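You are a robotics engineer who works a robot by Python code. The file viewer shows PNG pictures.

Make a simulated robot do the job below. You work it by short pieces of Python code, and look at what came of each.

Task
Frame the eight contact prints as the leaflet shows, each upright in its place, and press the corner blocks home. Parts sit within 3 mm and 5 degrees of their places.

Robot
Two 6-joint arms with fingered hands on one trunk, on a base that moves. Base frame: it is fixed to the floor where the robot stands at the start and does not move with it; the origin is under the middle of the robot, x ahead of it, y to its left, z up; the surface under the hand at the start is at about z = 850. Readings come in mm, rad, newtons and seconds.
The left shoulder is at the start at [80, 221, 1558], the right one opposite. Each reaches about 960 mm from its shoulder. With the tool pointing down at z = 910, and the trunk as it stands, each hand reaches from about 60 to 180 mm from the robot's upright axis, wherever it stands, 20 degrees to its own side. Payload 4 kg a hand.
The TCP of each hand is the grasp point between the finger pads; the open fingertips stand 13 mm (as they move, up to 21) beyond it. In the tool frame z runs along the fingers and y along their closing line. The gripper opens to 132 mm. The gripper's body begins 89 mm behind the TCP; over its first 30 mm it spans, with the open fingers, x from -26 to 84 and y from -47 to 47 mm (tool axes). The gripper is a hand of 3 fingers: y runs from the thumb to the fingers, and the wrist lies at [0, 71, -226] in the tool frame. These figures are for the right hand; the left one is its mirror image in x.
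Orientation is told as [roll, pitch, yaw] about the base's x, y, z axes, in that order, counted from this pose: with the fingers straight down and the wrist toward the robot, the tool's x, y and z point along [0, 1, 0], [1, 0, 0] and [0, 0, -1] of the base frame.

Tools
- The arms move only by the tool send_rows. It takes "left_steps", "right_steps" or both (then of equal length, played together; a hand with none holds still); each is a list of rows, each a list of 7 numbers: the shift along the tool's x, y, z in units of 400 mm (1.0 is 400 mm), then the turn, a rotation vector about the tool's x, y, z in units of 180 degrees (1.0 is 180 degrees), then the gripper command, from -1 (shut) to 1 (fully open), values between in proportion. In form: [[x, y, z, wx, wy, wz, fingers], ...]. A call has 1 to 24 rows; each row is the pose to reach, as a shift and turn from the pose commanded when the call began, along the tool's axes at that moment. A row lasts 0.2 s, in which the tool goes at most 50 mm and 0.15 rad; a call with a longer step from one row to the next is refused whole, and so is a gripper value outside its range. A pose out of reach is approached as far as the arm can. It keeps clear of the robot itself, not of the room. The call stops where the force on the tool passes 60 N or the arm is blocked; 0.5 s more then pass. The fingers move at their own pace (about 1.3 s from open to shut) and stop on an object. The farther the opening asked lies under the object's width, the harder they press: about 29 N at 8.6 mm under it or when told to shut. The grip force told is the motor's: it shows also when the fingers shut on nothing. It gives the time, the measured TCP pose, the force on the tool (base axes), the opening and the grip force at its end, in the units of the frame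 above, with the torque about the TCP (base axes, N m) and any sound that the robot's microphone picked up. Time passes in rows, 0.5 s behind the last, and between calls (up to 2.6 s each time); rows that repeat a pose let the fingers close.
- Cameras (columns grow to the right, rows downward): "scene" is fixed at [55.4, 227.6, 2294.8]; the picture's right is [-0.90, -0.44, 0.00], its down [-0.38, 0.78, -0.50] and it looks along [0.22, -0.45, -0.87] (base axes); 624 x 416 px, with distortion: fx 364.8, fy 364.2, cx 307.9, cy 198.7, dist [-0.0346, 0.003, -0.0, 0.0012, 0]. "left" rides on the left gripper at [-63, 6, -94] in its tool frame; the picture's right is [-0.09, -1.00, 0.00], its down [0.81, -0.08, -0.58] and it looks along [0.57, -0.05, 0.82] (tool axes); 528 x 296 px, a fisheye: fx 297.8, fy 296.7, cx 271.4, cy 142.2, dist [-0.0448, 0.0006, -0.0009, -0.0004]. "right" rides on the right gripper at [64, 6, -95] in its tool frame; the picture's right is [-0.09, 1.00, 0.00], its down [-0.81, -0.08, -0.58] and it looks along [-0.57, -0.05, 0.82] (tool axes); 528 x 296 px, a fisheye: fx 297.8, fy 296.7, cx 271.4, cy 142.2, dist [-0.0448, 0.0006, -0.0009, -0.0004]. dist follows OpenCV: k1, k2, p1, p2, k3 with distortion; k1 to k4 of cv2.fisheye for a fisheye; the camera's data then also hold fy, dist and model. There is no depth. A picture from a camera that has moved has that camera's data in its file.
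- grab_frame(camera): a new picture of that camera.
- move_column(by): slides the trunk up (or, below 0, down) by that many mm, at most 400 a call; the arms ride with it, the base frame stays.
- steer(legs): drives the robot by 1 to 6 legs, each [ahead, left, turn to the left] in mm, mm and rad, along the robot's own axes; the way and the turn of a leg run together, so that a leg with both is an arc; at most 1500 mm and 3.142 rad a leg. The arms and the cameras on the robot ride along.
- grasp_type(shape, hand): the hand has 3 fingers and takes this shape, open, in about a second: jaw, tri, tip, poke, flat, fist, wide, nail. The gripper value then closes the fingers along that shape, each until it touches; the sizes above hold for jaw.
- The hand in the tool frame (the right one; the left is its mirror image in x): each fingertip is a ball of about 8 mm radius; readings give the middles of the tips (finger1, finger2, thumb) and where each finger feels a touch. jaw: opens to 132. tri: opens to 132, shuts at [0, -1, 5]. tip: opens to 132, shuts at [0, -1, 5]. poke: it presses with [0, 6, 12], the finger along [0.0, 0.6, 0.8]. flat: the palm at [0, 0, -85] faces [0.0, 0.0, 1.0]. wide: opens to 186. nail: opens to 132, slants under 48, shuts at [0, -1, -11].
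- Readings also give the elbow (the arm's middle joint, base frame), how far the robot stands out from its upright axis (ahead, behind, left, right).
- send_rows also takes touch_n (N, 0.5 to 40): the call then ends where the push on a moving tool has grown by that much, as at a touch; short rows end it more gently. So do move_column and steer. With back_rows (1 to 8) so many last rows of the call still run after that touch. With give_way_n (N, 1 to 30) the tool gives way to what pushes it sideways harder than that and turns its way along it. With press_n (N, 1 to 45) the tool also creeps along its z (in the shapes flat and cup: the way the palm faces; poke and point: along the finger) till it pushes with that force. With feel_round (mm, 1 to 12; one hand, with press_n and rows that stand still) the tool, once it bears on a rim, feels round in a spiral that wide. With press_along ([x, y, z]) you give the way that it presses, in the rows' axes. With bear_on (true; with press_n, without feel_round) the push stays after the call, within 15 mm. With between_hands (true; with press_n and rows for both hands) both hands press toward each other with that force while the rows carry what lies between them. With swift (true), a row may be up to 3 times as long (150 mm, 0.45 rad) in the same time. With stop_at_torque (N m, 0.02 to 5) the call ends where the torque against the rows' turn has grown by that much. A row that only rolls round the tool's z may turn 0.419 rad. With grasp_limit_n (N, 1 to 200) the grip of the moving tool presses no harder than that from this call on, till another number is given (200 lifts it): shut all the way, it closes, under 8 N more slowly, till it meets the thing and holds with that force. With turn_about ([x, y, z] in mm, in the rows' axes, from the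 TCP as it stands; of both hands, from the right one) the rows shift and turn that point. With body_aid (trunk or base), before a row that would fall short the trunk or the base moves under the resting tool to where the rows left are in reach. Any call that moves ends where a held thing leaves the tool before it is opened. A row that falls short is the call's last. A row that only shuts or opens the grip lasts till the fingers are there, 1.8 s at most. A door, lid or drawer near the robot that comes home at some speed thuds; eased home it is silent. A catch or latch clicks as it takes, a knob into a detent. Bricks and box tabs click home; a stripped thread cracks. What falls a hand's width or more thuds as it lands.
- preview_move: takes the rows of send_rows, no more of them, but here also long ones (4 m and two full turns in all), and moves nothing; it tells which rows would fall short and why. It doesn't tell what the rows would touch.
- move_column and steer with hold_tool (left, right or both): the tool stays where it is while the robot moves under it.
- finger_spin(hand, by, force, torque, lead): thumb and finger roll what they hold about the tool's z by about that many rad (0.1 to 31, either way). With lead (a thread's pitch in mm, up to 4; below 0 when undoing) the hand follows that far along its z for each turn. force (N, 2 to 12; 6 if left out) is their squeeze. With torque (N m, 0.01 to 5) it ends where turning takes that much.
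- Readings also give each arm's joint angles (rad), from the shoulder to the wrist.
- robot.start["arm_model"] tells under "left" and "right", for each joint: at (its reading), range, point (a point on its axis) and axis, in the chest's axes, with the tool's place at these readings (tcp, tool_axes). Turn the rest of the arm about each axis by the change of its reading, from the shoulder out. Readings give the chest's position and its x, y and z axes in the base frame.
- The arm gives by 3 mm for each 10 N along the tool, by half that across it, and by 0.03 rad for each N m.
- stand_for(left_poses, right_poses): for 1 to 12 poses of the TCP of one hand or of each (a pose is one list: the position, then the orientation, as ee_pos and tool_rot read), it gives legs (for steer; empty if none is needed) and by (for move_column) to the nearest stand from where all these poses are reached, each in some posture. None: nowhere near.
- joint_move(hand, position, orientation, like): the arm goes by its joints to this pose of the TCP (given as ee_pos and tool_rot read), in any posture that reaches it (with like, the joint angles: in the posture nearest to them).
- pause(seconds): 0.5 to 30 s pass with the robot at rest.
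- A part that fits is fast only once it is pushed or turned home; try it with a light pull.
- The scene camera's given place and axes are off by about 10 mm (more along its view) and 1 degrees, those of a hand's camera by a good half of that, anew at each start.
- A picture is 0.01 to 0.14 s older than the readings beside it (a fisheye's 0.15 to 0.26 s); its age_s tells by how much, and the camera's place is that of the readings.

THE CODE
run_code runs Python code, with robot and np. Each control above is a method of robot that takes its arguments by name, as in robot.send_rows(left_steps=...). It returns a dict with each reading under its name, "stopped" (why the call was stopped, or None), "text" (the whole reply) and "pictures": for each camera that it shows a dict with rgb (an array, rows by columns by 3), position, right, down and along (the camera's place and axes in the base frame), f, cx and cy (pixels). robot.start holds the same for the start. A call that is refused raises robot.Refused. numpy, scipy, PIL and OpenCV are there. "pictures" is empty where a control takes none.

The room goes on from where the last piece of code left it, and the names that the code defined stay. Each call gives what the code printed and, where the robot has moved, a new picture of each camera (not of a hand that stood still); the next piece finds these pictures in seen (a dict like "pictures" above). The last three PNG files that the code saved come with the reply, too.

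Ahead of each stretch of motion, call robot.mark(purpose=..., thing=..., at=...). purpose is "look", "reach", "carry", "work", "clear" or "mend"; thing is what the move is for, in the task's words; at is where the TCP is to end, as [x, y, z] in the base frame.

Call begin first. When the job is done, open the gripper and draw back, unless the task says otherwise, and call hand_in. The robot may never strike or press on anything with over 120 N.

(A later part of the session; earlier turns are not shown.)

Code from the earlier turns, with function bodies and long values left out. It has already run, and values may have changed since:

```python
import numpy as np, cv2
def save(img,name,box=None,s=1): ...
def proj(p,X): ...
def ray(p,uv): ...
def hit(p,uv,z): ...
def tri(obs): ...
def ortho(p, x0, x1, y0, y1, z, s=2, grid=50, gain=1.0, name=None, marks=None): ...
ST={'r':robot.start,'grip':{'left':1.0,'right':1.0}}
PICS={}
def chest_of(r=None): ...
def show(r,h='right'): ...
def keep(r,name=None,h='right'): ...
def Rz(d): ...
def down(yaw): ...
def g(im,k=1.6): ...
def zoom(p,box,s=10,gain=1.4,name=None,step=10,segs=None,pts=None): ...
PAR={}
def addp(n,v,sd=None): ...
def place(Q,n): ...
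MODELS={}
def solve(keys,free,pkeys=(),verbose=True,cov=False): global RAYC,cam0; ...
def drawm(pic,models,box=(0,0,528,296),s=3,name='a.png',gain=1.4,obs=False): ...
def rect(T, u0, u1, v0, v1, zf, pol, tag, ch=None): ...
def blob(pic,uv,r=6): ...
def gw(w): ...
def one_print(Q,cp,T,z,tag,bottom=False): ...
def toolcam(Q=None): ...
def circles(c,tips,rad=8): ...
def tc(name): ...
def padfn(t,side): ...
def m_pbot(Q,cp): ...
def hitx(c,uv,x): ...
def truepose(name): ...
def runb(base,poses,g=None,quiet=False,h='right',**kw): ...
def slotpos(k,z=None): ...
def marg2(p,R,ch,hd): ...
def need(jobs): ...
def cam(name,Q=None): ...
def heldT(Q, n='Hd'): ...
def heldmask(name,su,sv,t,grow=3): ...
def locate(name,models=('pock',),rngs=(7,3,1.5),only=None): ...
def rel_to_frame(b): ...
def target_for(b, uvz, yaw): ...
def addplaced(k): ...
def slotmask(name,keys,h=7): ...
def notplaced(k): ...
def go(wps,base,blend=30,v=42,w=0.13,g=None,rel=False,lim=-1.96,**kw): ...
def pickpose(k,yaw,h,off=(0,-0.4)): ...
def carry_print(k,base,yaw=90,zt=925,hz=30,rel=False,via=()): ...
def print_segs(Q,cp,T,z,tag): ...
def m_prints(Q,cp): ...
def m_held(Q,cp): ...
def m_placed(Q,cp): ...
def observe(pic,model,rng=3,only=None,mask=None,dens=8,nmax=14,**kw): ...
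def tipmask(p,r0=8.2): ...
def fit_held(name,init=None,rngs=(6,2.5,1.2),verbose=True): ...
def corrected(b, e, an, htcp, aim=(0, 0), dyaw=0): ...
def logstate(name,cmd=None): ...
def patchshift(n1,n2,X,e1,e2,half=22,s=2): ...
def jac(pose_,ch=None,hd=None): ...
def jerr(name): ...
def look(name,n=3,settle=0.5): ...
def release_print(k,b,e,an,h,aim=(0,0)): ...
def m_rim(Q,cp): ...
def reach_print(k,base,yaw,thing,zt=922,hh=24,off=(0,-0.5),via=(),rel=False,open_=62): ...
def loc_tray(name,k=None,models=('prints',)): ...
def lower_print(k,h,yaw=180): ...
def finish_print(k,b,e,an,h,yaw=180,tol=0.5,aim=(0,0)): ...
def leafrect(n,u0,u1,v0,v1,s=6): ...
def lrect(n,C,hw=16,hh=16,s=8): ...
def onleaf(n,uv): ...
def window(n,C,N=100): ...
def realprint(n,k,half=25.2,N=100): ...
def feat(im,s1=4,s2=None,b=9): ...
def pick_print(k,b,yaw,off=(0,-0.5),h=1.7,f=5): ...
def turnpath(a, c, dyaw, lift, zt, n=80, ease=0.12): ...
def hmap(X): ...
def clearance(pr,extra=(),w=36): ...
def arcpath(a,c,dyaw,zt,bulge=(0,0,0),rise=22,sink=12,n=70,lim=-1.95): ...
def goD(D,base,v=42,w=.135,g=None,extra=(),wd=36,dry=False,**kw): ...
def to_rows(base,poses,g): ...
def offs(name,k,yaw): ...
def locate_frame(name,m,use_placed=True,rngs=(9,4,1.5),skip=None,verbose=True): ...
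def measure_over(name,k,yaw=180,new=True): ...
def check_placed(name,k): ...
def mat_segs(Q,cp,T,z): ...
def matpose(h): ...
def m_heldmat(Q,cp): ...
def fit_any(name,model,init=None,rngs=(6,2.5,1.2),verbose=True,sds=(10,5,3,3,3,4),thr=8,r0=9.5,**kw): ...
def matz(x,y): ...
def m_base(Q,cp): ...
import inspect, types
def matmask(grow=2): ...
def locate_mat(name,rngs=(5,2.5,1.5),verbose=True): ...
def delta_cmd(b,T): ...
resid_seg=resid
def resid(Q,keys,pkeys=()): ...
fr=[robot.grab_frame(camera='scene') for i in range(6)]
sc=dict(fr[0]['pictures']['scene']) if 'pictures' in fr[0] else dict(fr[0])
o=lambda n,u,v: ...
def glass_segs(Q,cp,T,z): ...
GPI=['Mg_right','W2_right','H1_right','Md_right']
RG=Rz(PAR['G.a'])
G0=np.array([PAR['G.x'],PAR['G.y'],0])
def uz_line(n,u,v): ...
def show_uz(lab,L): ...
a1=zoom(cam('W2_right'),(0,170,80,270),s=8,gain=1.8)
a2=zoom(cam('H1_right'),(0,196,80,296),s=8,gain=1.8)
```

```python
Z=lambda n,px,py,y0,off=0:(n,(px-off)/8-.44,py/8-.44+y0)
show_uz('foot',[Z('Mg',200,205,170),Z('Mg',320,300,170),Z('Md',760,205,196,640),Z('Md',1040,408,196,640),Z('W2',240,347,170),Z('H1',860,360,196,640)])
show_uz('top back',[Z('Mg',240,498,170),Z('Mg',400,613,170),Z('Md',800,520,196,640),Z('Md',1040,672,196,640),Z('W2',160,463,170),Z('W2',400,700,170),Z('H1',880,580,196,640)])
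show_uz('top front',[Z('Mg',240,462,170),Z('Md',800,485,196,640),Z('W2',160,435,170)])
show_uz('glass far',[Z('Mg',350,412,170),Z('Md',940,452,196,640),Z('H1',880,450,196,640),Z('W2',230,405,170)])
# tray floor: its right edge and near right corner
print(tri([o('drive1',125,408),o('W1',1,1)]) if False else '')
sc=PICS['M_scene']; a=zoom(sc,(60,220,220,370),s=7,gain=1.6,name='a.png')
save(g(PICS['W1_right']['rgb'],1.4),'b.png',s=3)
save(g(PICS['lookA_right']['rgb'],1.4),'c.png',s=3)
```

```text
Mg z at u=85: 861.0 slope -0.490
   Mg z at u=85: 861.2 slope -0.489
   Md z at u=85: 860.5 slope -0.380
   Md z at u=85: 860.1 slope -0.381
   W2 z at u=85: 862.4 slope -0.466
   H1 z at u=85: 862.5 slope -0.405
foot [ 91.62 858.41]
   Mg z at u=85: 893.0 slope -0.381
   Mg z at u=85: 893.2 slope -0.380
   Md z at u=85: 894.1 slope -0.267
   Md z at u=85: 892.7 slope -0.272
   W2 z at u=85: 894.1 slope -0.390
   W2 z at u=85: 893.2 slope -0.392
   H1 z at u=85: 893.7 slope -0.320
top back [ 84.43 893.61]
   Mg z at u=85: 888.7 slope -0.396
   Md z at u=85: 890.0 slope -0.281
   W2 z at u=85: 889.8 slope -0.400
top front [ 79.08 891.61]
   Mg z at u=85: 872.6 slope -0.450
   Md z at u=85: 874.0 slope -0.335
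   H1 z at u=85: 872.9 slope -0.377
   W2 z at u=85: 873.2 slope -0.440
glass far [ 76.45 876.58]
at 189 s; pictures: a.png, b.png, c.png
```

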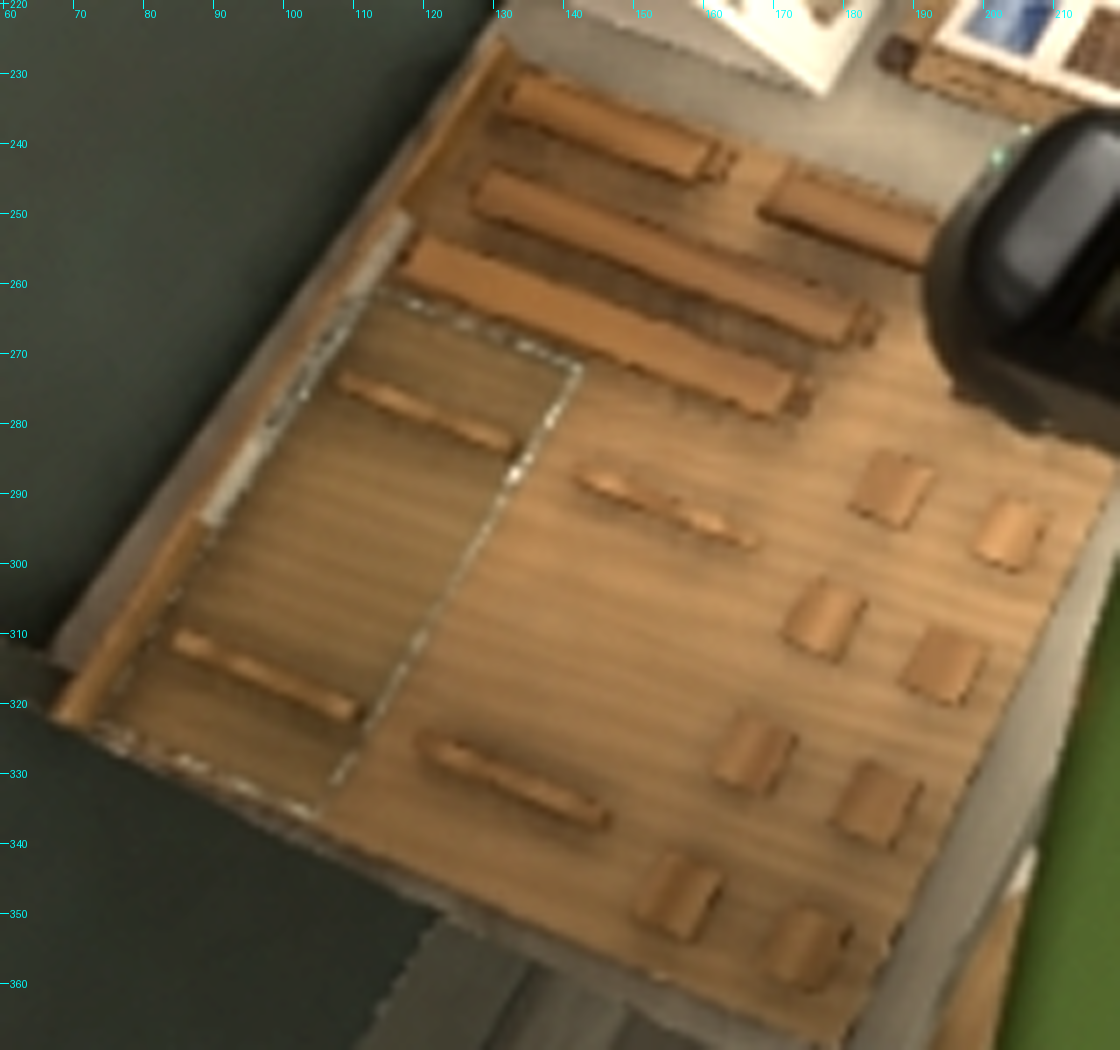

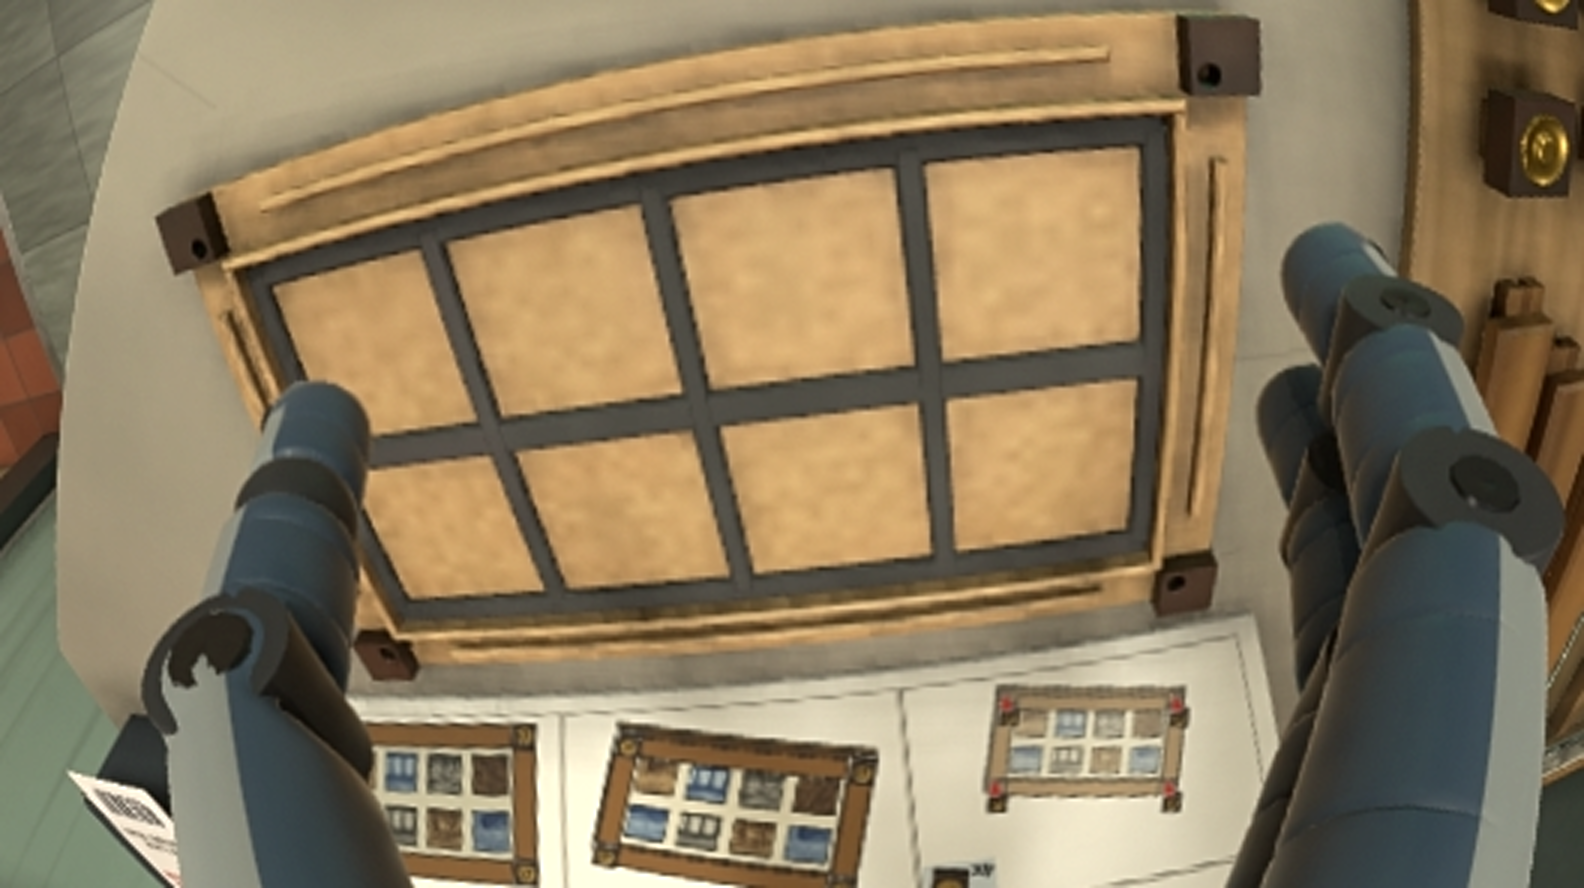

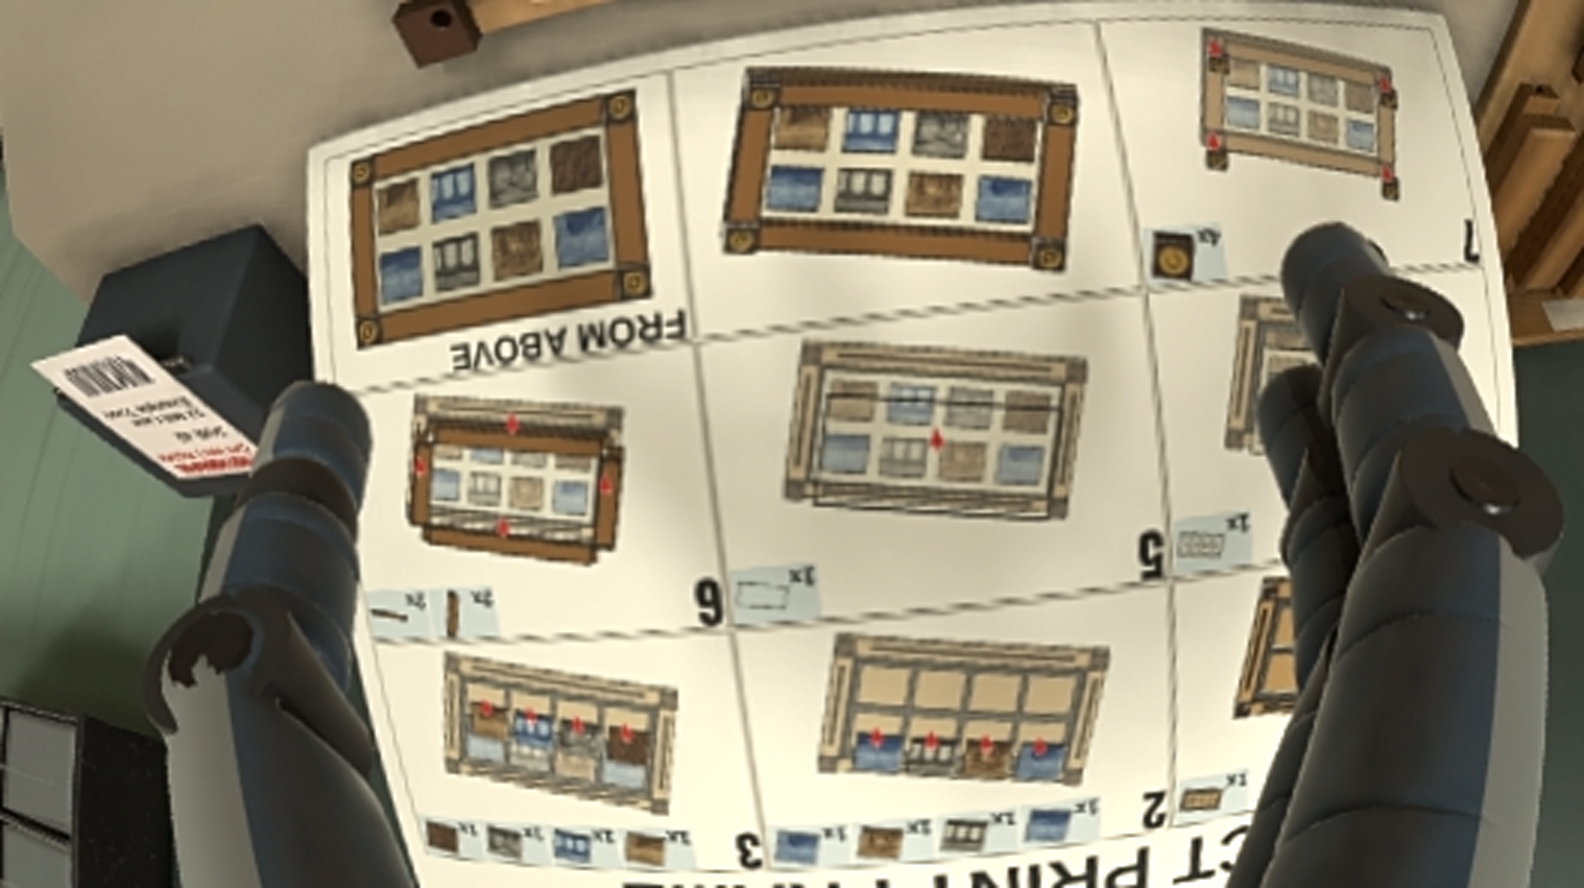

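```python
ch0,hd=chest_of() if isinstance(chest_of(),tuple) else (chest_of(),0.059)
print(ch0,hd)
print(ST['r']['text'])
for z in (1280,1310,1340,1370,1400,1450,1500,1530,1560):
    ch=np.r_[ch0[:2],z]
    print(z,' '.join('%s %.2f'%(n,marg2(p,down(y),ch,hd)) for n,p,y in (
     ('pick948',[948,217,872],186),('pick928',[928,215,872],186),('hov',[940,217,910],186),('pl4',[763.6,-332.8,875],4.4),('pl4h',[763.6,-332.8,905],4.4),('here',[760,-328,920],141),
     ('L1',[895,55,885],-84),('L1b',[895,55,885],96),('S2',[980,-55,885],-84),('S2b',[980,-55,885],96),('far4',[851,-326,880],4.4),('near4',[676,-340,880],4.4),('near184',[676,-340,880],184.4),('sL',[752,-184,880],-85.6),('sR',[775,-481,880],-85.6),('sL+',[752,-184,880],94.4),('sR+',[775,-481,880],94.4))))
```

```text
[ 196.7  109.8 1498.3] 0.062138116128069576
time: 189.2
left_ee_pos: [385.9, 822.7, 994.4]
left_tool_rot: [-0.005, -0.746, 1.316]
left_contact_force: [1.2, 0.1, -1.1]
left_mean force: [-0.16, -0.4, 0.32]
left_wrist_torque: [-0.01, 0.03, 0.03]
left_gripper_width: 131.7
left_grip_force: 0.1
left_shape: jaw
left_fingertips: [[-12.3, 74.8, 4.9], [11.4, 73.4, 4.8], [0.0, -74.9, 3.8]]
left_joint angles: [1.264, 0.075, 0.0, 1.84, 0.007, -1.868, -0.012]
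left_elbow: [274.6, 402.0, 1127.4]
right_ee_pos: [760.9, -327.7, 883.3]
right_tool_rot: [0.0, -0.021, 2.463]
right_contact_force: [0.1, -0.5, 0.9]
right_mean force: [0.47, 0.0, -0.11]
right_wrist_torque: [-0.01, 0.01, 0.0]
right_gripper_width: 49.8
right_grip_force: 0.0
right_shape: jaw
right_fingertips: [[12.0, 32.8, 5.0], [-12.5, 33.7, 5.4], [-0.5, -32.5, 3.6]]
right_joint angles: [0.473, 0.211, 0.0, 1.384, -0.204, -0.944, -2.81]
right_elbow: [394.0, -152.8, 1138.5]
trunk travel left (down, up): [-751.0, 89.0]
robot x, y, heading: [195.3, 108.8, 0.059]
stands out: [600.0, 290.0, 771.0, 543.0]
chest position: [196.7, 109.8, 1498.3]
chest axes: [[0.9981, 0.0621, -0.0016], [-0.0621, 0.9981, -0.0003], [0.0016, 0.0004, 1.0]]
1280 pick948 0.30 pick928 0.29 hov 0.27 pl4 -0.53 pl4h -0.59 here 0.07 L1 0.21 L1b 0.06 S2 -1.00 S2b 0.29 far4 -0.34 near4 -0.62 near184 0.32 sL -0.23 sR -0.20 sL+ 0.02 sR+ 0.45
1310 pick948 0.33 pick928 0.31 hov 0.29 pl4 -0.47 pl4h -0.53 here 0.08 L1 0.26 L1b 0.12 S2 -1.00 S2b -1.00 far4 -0.26 near4 -0.56 near184 0.40 sL -0.18 sR -0.13 sL+ 0.08 sR+ 0.51
1340 pick948 0.37 pick928 0.34 hov 0.32 pl4 -0.40 pl4h -0.47 here 0.09 L1 0.32 L1b 0.18 S2 -1.00 S2b -1.00 far4 -0.16 near4 -0.50 near184 0.47 sL -0.13 sR -0.05 sL+ 0.14 sR+ 0.58
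1370 pick948 -1.00 pick928 0.39 hov 0.35 pl4 -0.33 pl4h -0.40 here 0.11 L1 0.38 L1b 0.25 S2 -1.00 S2b -1.00 far4 -1.00 near4 -0.44 near184 0.51 sL -0.07 sR 0.07 sL+ 0.20 sR+ 0.64
1400 pick948 -1.00 pick928 0.28 hov 0.38 pl4 -0.25 pl4h -0.33 here 0.12 L1 0.46 L1b 0.34 S2 -1.00 S2b -1.00 far4 -1.00 near4 -0.37 near184 0.54 sL -0.01 sR -1.00 sL+ 0.26 sR+ 0.71
1450 pick948 -1.00 pick928 -1.00 hov -1.00 pl4 -0.10 pl4h -0.19 here 0.15 L1 0.47 L1b -1.00 S2 -1.00 S2b -1.00 far4 -1.00 near4 -0.24 near184 0.61 sL 0.10 sR -1.00 sL+ 0.37 sR+ 0.84
1500 pick948 -1.00 pick928 -1.00 hov -1.00 pl4 0.12 pl4h -0.02 here 0.18 L1 -1.00 L1b -1.00 S2 -1.00 S2b -1.00 far4 -1.00 near4 -0.10 near184 0.68 sL 0.21 sR -1.00 sL+ 0.48 sR+ 0.66
1530 pick948 -1.00 pick928 -1.00 hov -1.00 pl4 -1.00 pl4h 0.12 here 0.21 L1 -1.00 L1b -1.00 S2 -1.00 S2b -1.00 far4 -1.00 near4 -0.00 near184 0.73 sL 0.29 sR -1.00 sL+ 0.55 sR+ 0.44
1560 pick948 -1.00 pick928 -1.00 hov -1.00 pl4 -1.00 pl4h -1.00 here 0.23 L1 -1.00 L1b -1.00 S2 -1.00 S2b -1.00 far4 -1.00 near4 0.10 near184 0.78 sL 0.38 sR -1.00 sL+ 0.63 sR+ -1.00
at 189 s; pictures: none, as the robot has not moved
```

```python
a1=zoom(cam('W2_right'),(80,0,170,155),s=8,gain=2.2); a2=zoom(cam('H1_right'),(70,0,160,155),s=8,gain=2.2)
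save(np.hstack([a1,a2]),'a.png')
a1=zoom(cam('W1_right'),(478,80,528,160),s=12,gain=2.2); a2=zoom(cam('drive1_right'),(370,0,450,90),s=10,gain=2.2)
im=np.zeros((960,1400,3),np.uint8); im[:960,:600]=a1; im[:900,600:]=a2; save(im,'b.png')
save(g(PICS['B1g_right']['rgb'],1.7),'c.png',s=3)
```

```text
at 189 s; pictures: a.png, b.png, c.png
```

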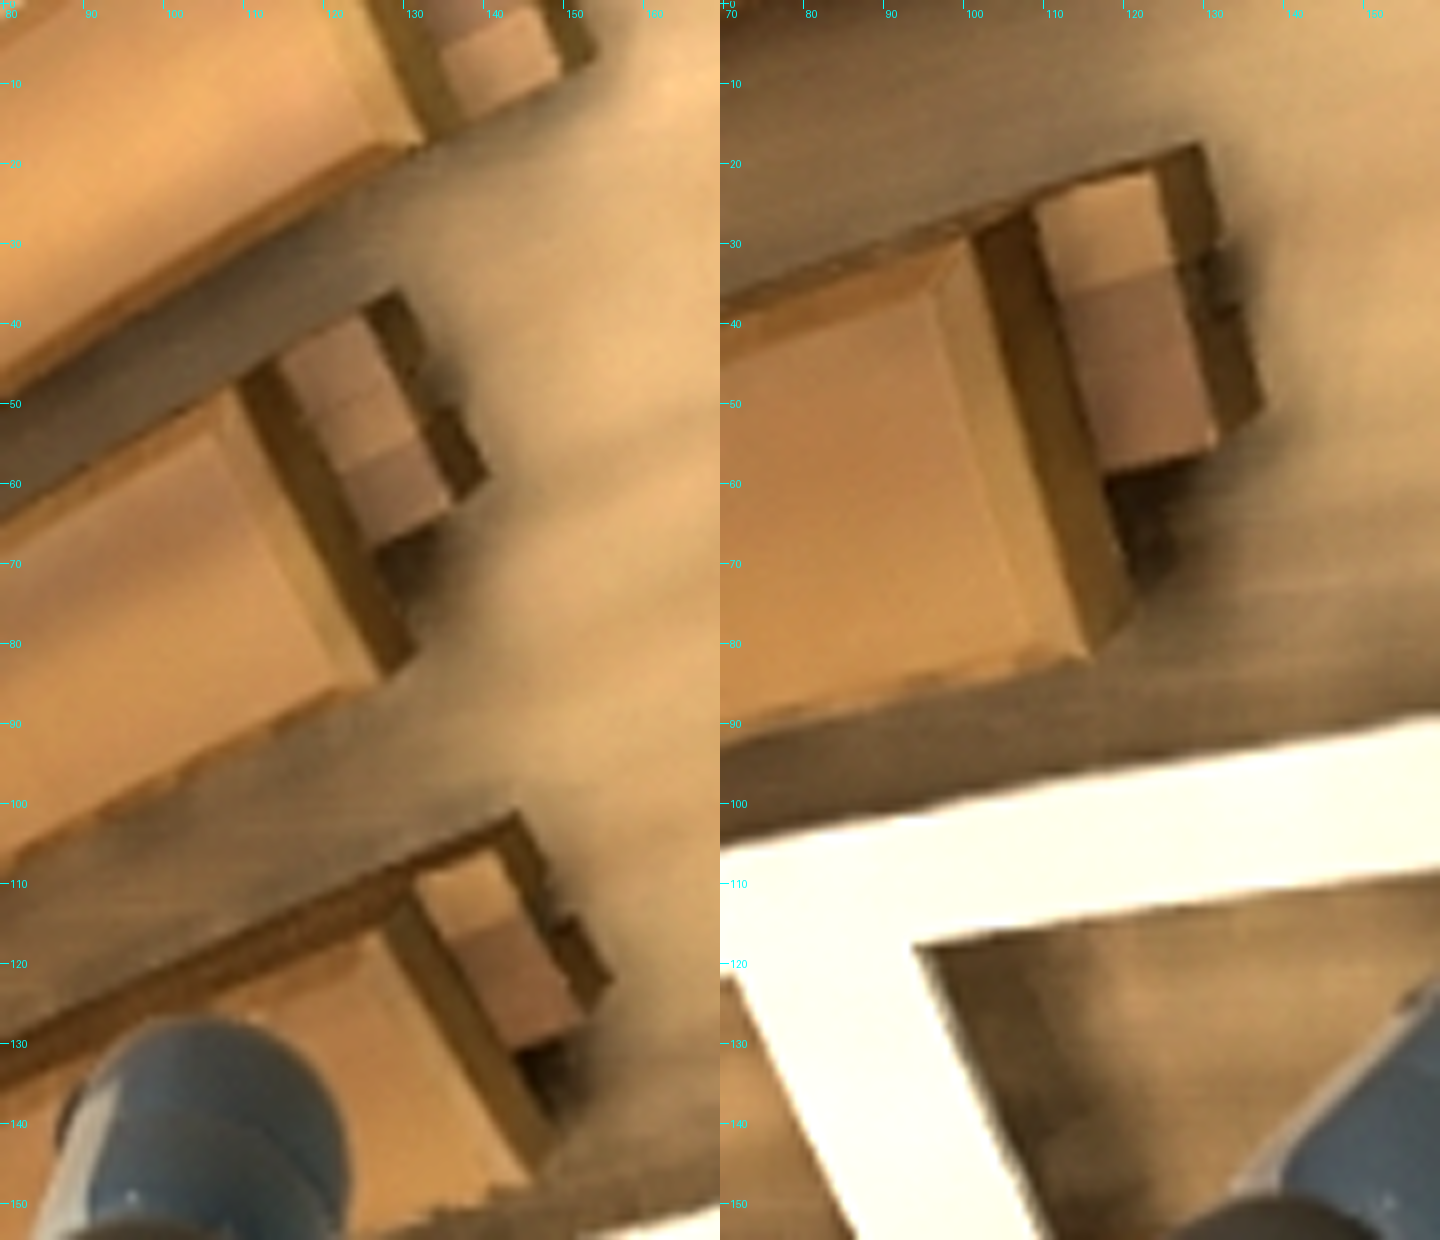

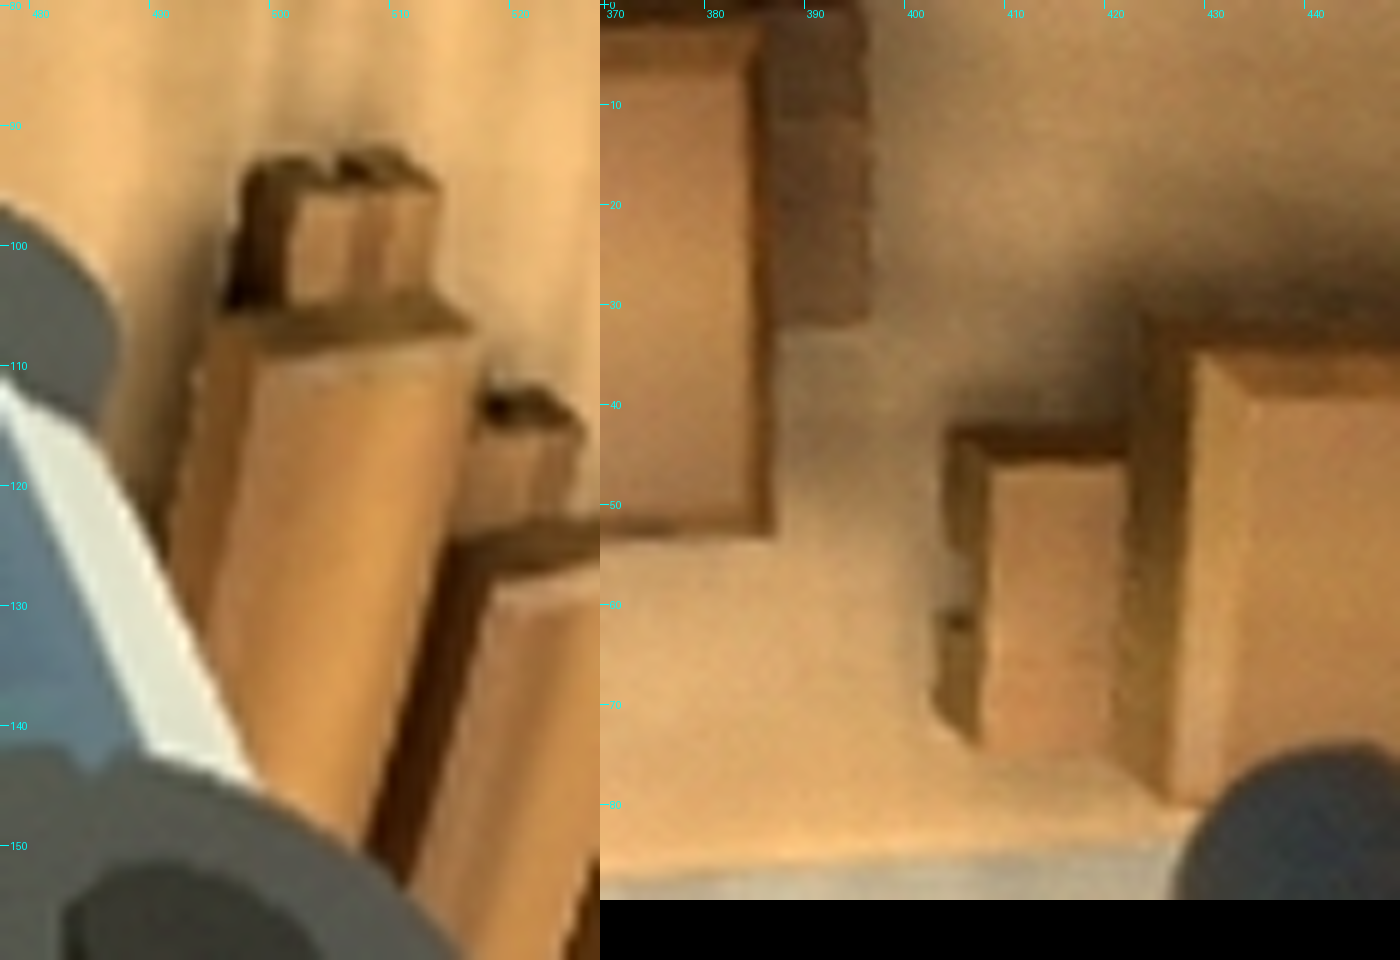

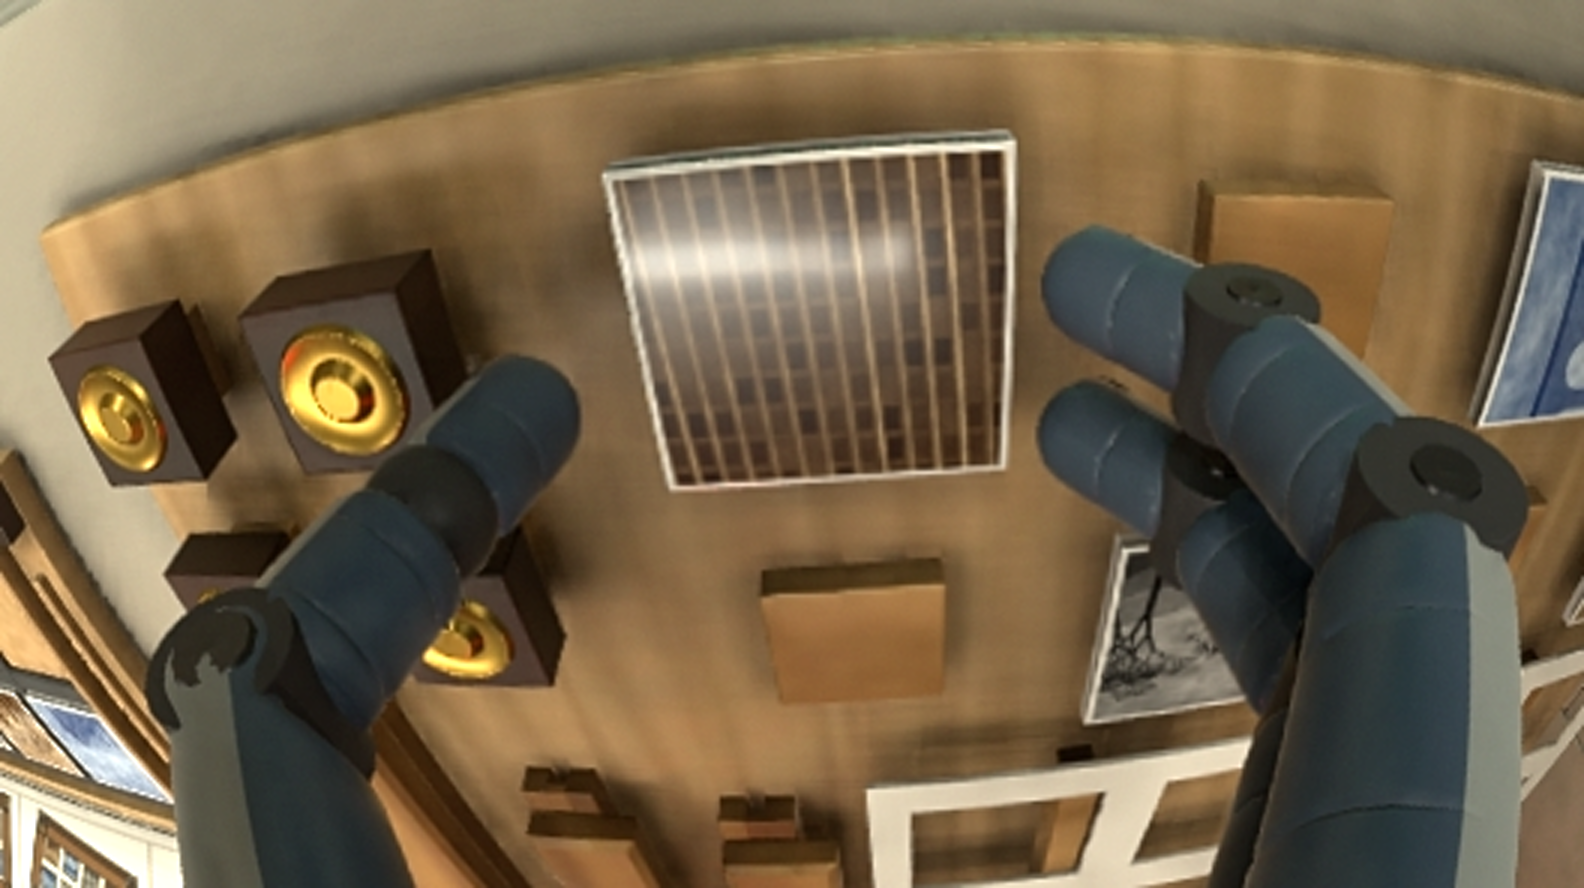

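```python
fl=robot.grab_frame(camera='left')['pictures']['left']; print(np.round(fl['position']),np.round(fl['along'],2),np.round(fl['down'],2))
save(g(fl['rgb'],1.4),'a.png',s=2)
save(g(PICS['start_scene']['rgb'],1.3),'b.png',s=2)
save(g(PICS['M_scene']['rgb'],1.3),'c.png',s=2)
print(proj(PICS['M_scene'],np.array([[386,822,994.],[386,822,830],[386,822,0],[386,600,830],[530,380,850]])))
```

```text
[ 429.  748. 1066.] [-0.42  0.64 -0.64] [-0.9  -0.22  0.37]
[[101.34 564.77]
 [127.5  544.81]
 [198.22 490.45]
 [169.17 468.27]
 [170.41 381.57]]
at 189 s; pictures: a.png, b.png, c.png
```

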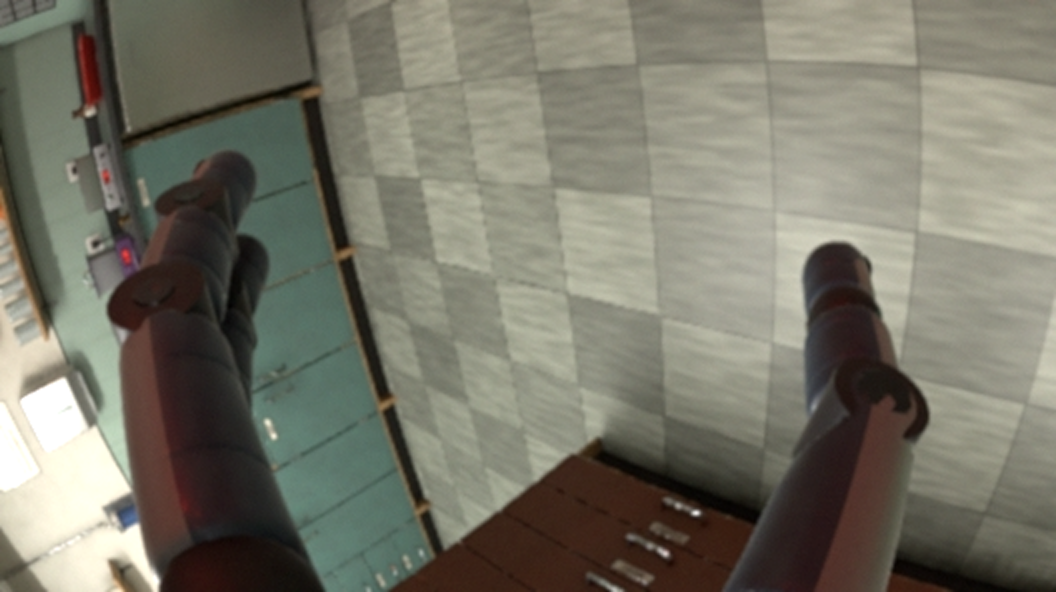

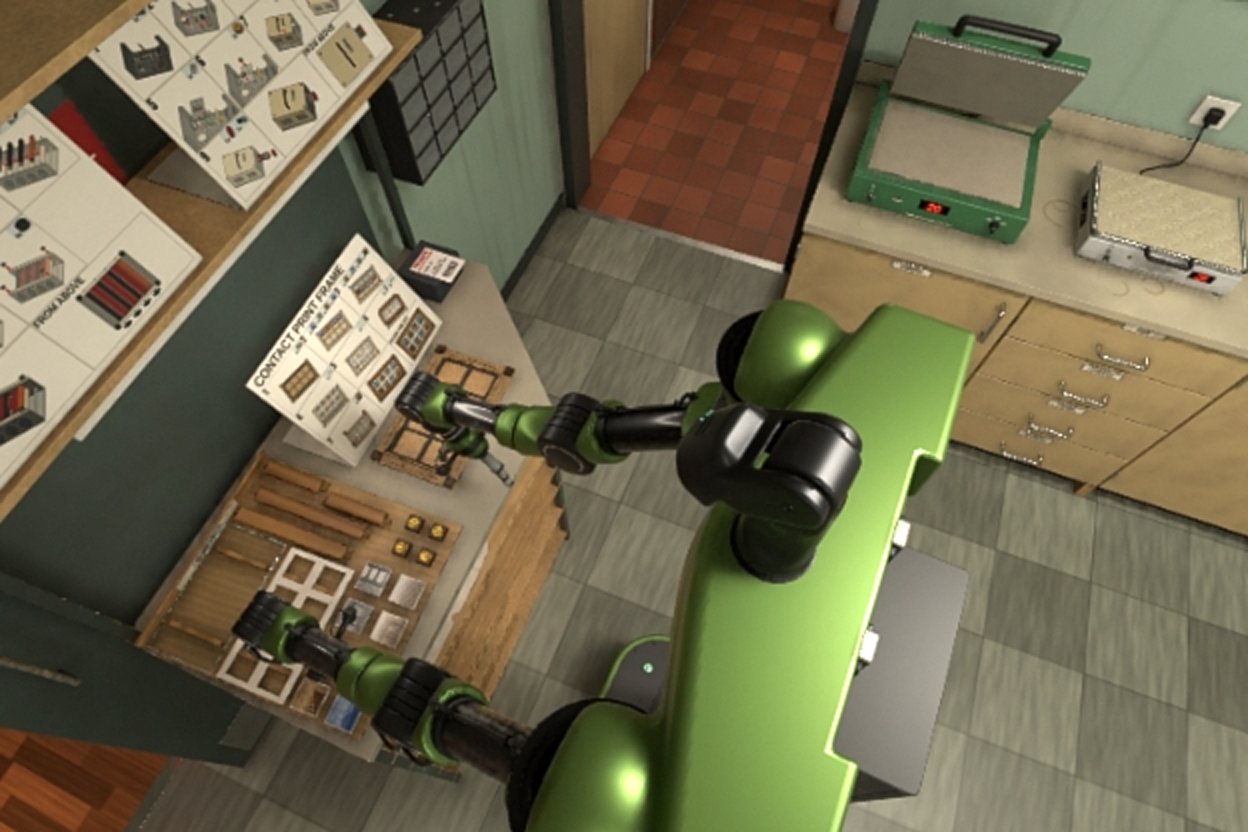

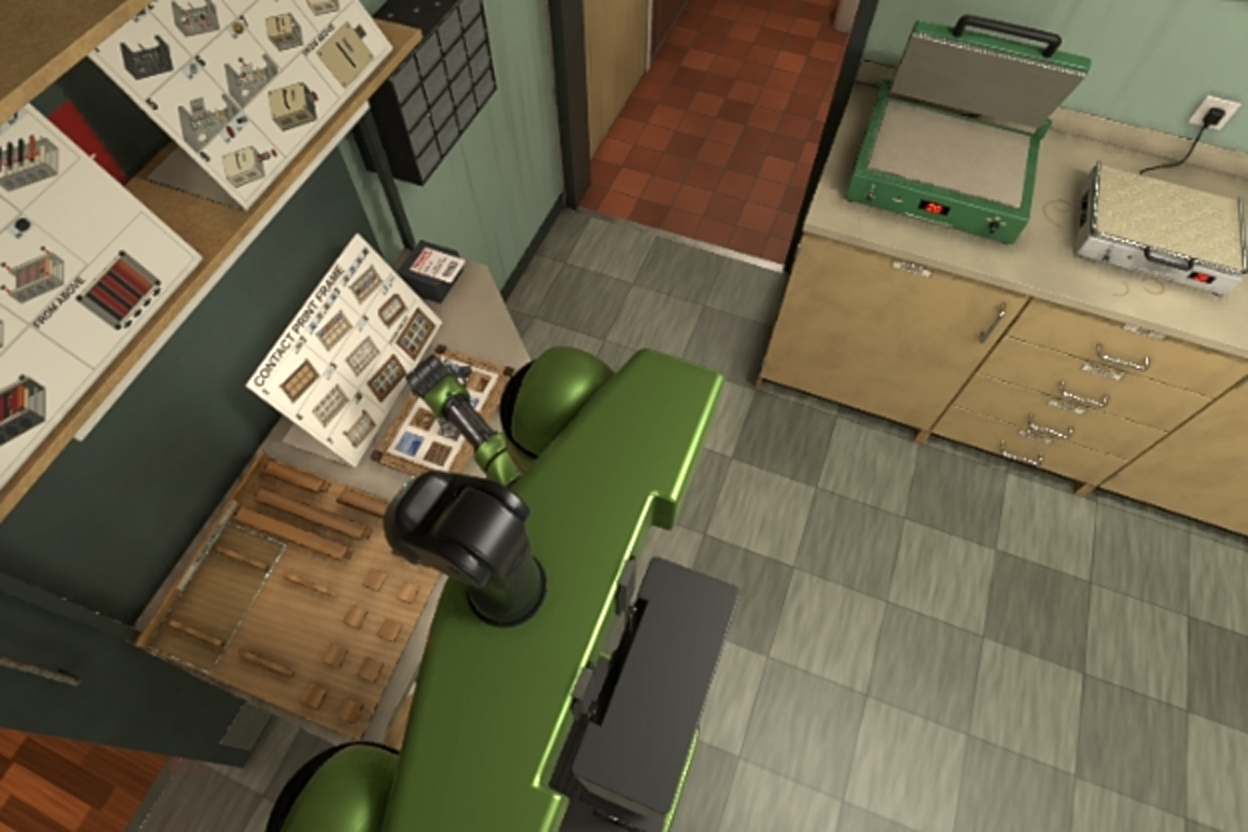

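```python
print(hit(fl,np.array([298,220.]),0))
a=ST['cmd']; FRAME_TOP=875
tgt=(np.array([800,140,945.]),down(185.9))
D=arcpath(a,tgt,185.9-141.2,940,rise=26,sink=0.01)
robot.mark(purpose='reach',thing='glass',at=[800,140,945])
def gopen(n):
    gg=np.ones(n); gg[:2]=ST['grip']['right']; return gg
r=goD(D,a,g=gopen,wd=66,grasp_limit_n=200)
r=robot.grasp_type(shape='wide',hand='right'); keep(r); ST['grip']['right']=1.0; show(r); print(r['right_fingertips'])
r=robot.move_column(by=-160,hold_tool='right'); keep(r); show(r); print(r['right_elbow'],r['chest position'],r['left_ee_pos'])
```

```text
[-762.57 1663.21    0.  ]
rows 15 margin 0.17 jump 0.08 every row is in reach 
clear [11 28 34 38 42 46 39 42 43 45 47 55 55 54 51] max tilt 1
t 192.8 stop: None | pos [800.8, 138.3, 942.8] rpy [  -0.1   -0.1 -174.4] F [0.4, -0.2, 0.3] T [0.01, 0.0, 0.04] w 131.5 gf 0.0
    right joints allow a turn about the tool's z of: [5.76, -0.175]
t 193.7 stop: None | pos [800.2, 139.3, 944.1] rpy [  -0.1   -0.1 -174.4] F [-0.5, -1.1, 0.0] T [-0.02, 0.01, 0.0] w 183.2 gf 0.0
[[12.0, 100.8, -12.3], [-12.0, 101.1, -12.4], [-0.4, -100.1, -12.1]]
t 196.7 stop: None | pos [801.5, 138.8, 943.9] rpy [  -0.1   -0.1 -174.4] F [1.1, 0.5, 0.2] T [0.03, -0.01, 0.02] w 183.3 gf 0.0
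[456.7, -15.6, 1014.3] [195.3, 112.8, 1337.6] [384.8, 823.0, 834.8]
at 197 s; pictures: scene, right, left
```

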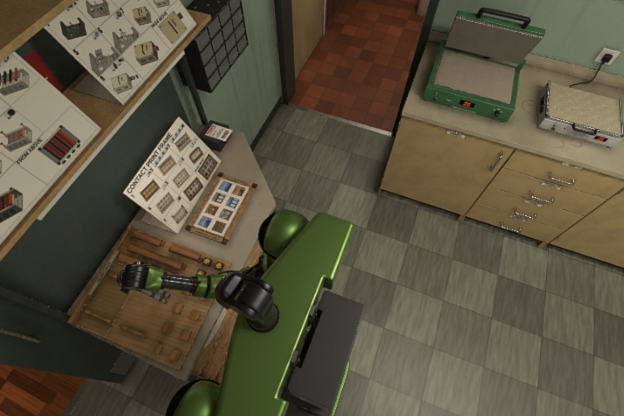

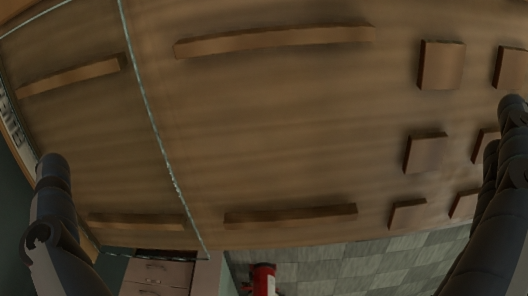

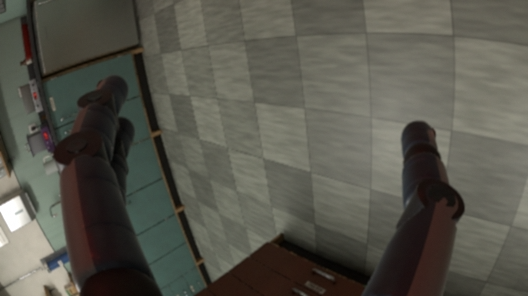

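```python
gww=lambda w:w/93.-1
ST['cmd']=tgt
p=G0+RG@[-15,0,0]; p[2]=912; hov=(p,down(185.9))
robot.mark(purpose='reach',thing='glass',at=[float(v) for v in p])
r=go([(np.array([p[0]-45,p[1]-22,935]),down(185.9)),hov],tgt,g=gww(156),v=36)
print(r['right_elbow'])
look('Gh'); print(ST['r']['right_fingertips'],ST['r']['right_gripper_width'],ST['r']['right_ee_pos'])
drawm('Gh_right',['glass'],name='a.png',gain=1.8)
```

```text
rows 7 margin 0.19 jump 0.18 every row is in reach
t 199.2 stop: None | pos [932.4, 213.7, 909.1] rpy [  -0.1   -0.1 -174.4] F [1.1, 0.1, 0.2] T [-0.03, -0.01, 0.0] w 154.8 gf 0.0
    right joints allow a turn about the tool's z of: [0.698, -0.175]
[558.1, 39.3, 1119.2]
[[12.0, 85.3, -1.5], [-11.9, 85.0, -1.7], [-0.1, -86.4, -3.4]] 154.8 [932.3, 213.6, 909.0]
at 200 s; pictures: scene, right, a.png
```

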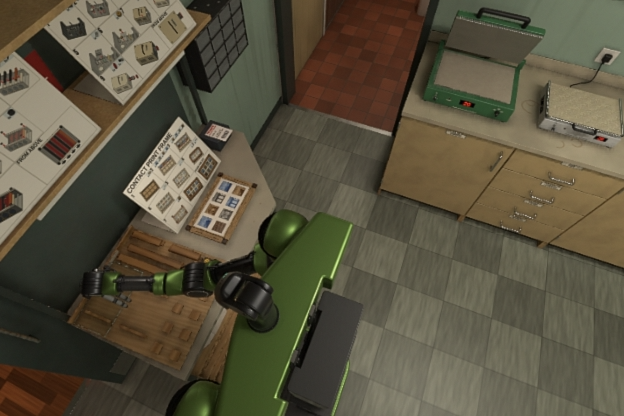

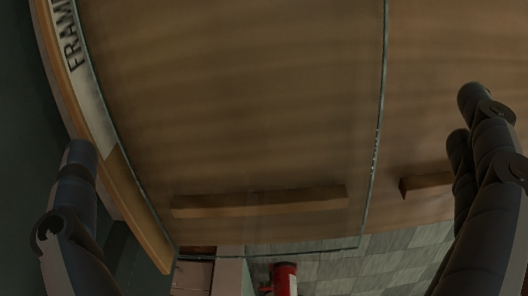

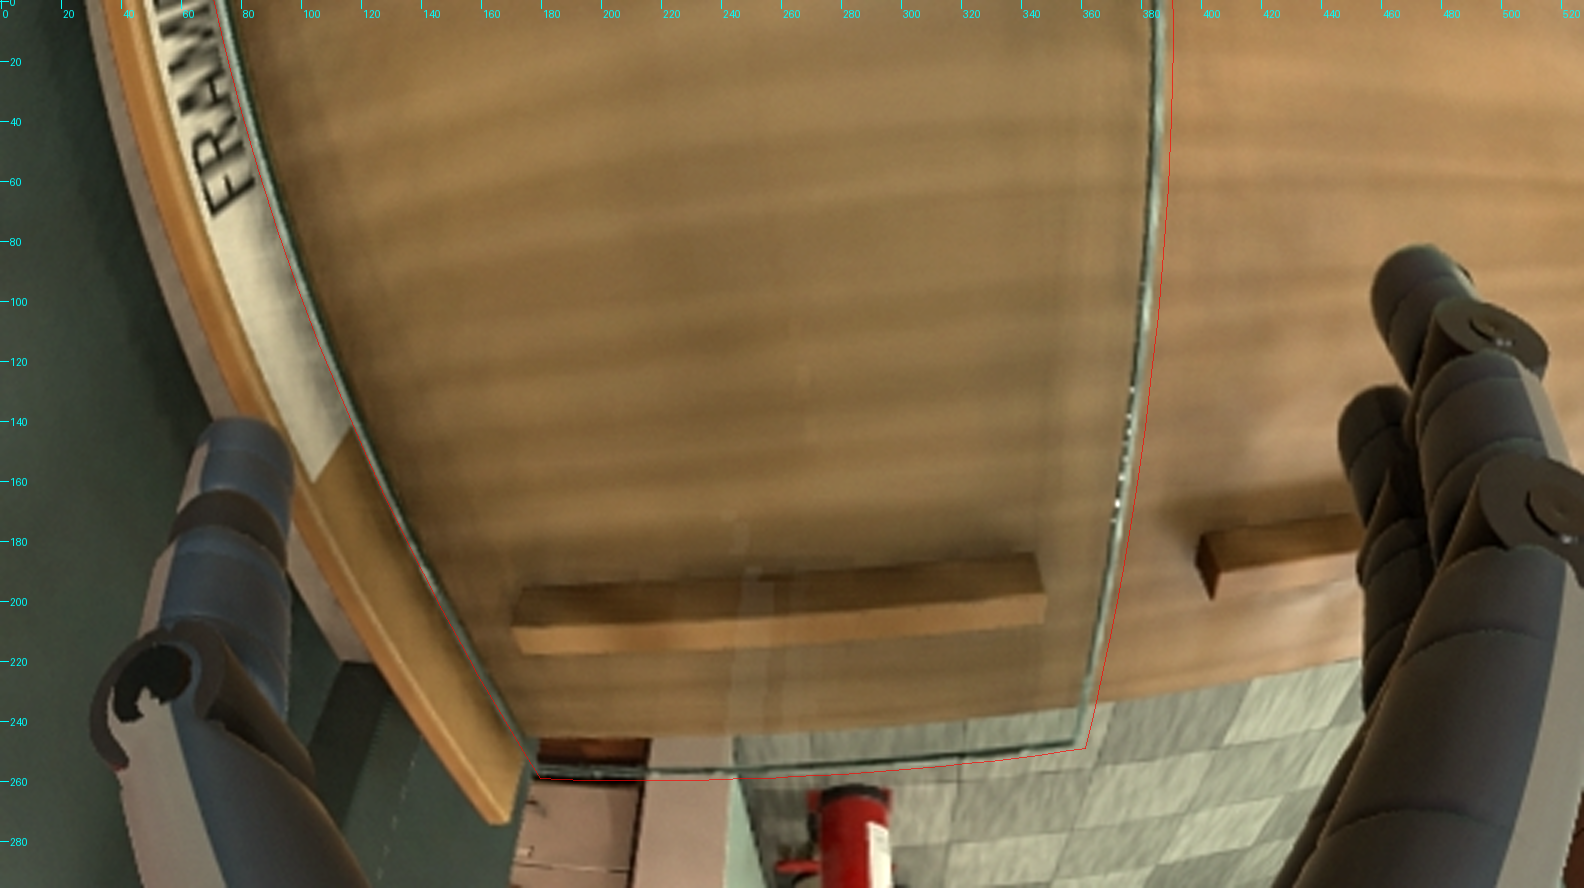

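```python
PAR['G.su']=72; PAR['G.x']=948
GPI=['Mg_right','W2_right','H1_right','Md_right','Gh_right']
gm=lambda p_: tipmask(PICS[p_],9.5) if 'tips' in PICS[p_] else None
for rng in (5,2.5,1.5):
    for p_ in GPI: observe(p_,'glass',rng if p_=='Gh_right' else 2,mask=gm(p_),dens=3,nmax=80,thr=8,trim=.03,only=(lambda s:s!='gf') if p_!='Gh_right' else None)
    solve([(p_,'glass') for p_ in GPI],['G.*','Gh_right.*','Md_right.*'])
print([round(PAR['Gh_right.'+k],4) for k in ('tx','ty','tz','rx','ry','rz')])
print(resid_seg('Gh_right','glass'))
RG=Rz(PAR['G.a']); G0=np.array([PAR['G.x'],PAR['G.y'],0])
P3=lambda n,u,v:(n,u/3-1/3,v/3-1/3)
show_uz('top back',[Z('Mg',240,498,170),Z('Md',800,520,196,640),Z('W2',160,463,170),Z('H1',880,580,196,640),P3('Gh',104,0),P3('Gh',493,825),P3('Gh',225,400)])
show_uz('top front',[Z('Mg',240,462,170),Z('Md',800,485,196,640),Z('W2',160,435,170),P3('Gh',135,0),P3('Gh',508,820),P3('Gh',308,485)])
a1=zoom(cam('Gh_right'),(20,0,110,90),s=8,gain=2); a2=zoom(cam('Gh_right'),(340,60,430,150),s=8,gain=2)
save(np.hstack([a1,a2]),'b.png')
drawm('Gh_right',['glass'],name='a.png',gain=1.8,obs=False)
```

```text
cost 54.5 Mg/glass:122,0.14 W2/glass:65,0.12 H1/glass:23,0.18 Md/glass:56,0.17 Gh/glass:149,0.20
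G.x=947.46(0.26) G.y=217.03(0.12) G.a=5.92(0.03) G.z=878.01(0.08) G.su=72.74(0.23) G.sv=133.03(0.13)
cost 60.6 Mg/glass:123,0.17 W2/glass:66,0.13 H1/glass:24,0.17 Md/glass:56,0.15 Gh/glass:151,0.17
G.x=947.45(0.26) G.y=217.02(0.12) G.a=5.93(0.03) G.z=878.01(0.08) G.su=72.73(0.23) G.sv=133.02(0.12)
cost 58.8 Mg/glass:123,0.16 W2/glass:66,0.13 H1/glass:24,0.16 Md/glass:56,0.16 Gh/glass:151,0.17
G.x=947.44(0.26) G.y=217.01(0.12) G.a=5.92(0.03) G.z=878.02(0.08) G.su=72.73(0.23) G.sv=133.00(0.12)
[np.float64(-2.1312), np.float64(0.0141), np.float64(1.2291), np.float64(-0.0), np.float64(-0.0059), np.float64(0.0043)]
{'gf': (58, -0.01, 0.15), 'gn': (50, -0.01, 0.1), 'gl': (43, 0.04, 0.47)}
   Mg z at u=85: 893.3 slope -0.381
   Md z at u=85: 894.6 slope -0.267
   W2 z at u=85: 894.3 slope -0.389
   H1 z at u=85: 894.0 slope -0.320
   Gh z at u=85: 894.3 slope -1.003
   Gh z at u=85: 894.0 slope -1.005
   Gh z at u=85: 897.0 slope -0.978
top back [ 86.38 893.64]
   Mg z at u=85: 889.0 slope -0.396
   Md z at u=85: 890.5 slope -0.281
   W2 z at u=85: 890.1 slope -0.400
   Gh z at u=85: 886.5 slope -1.074
   Gh z at u=85: 887.5 slope -1.065
   Gh z at u=85: 886.0 slope -1.079
top front [ 80.43 891.51]
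at 200 s; pictures: b.png, a.png
```

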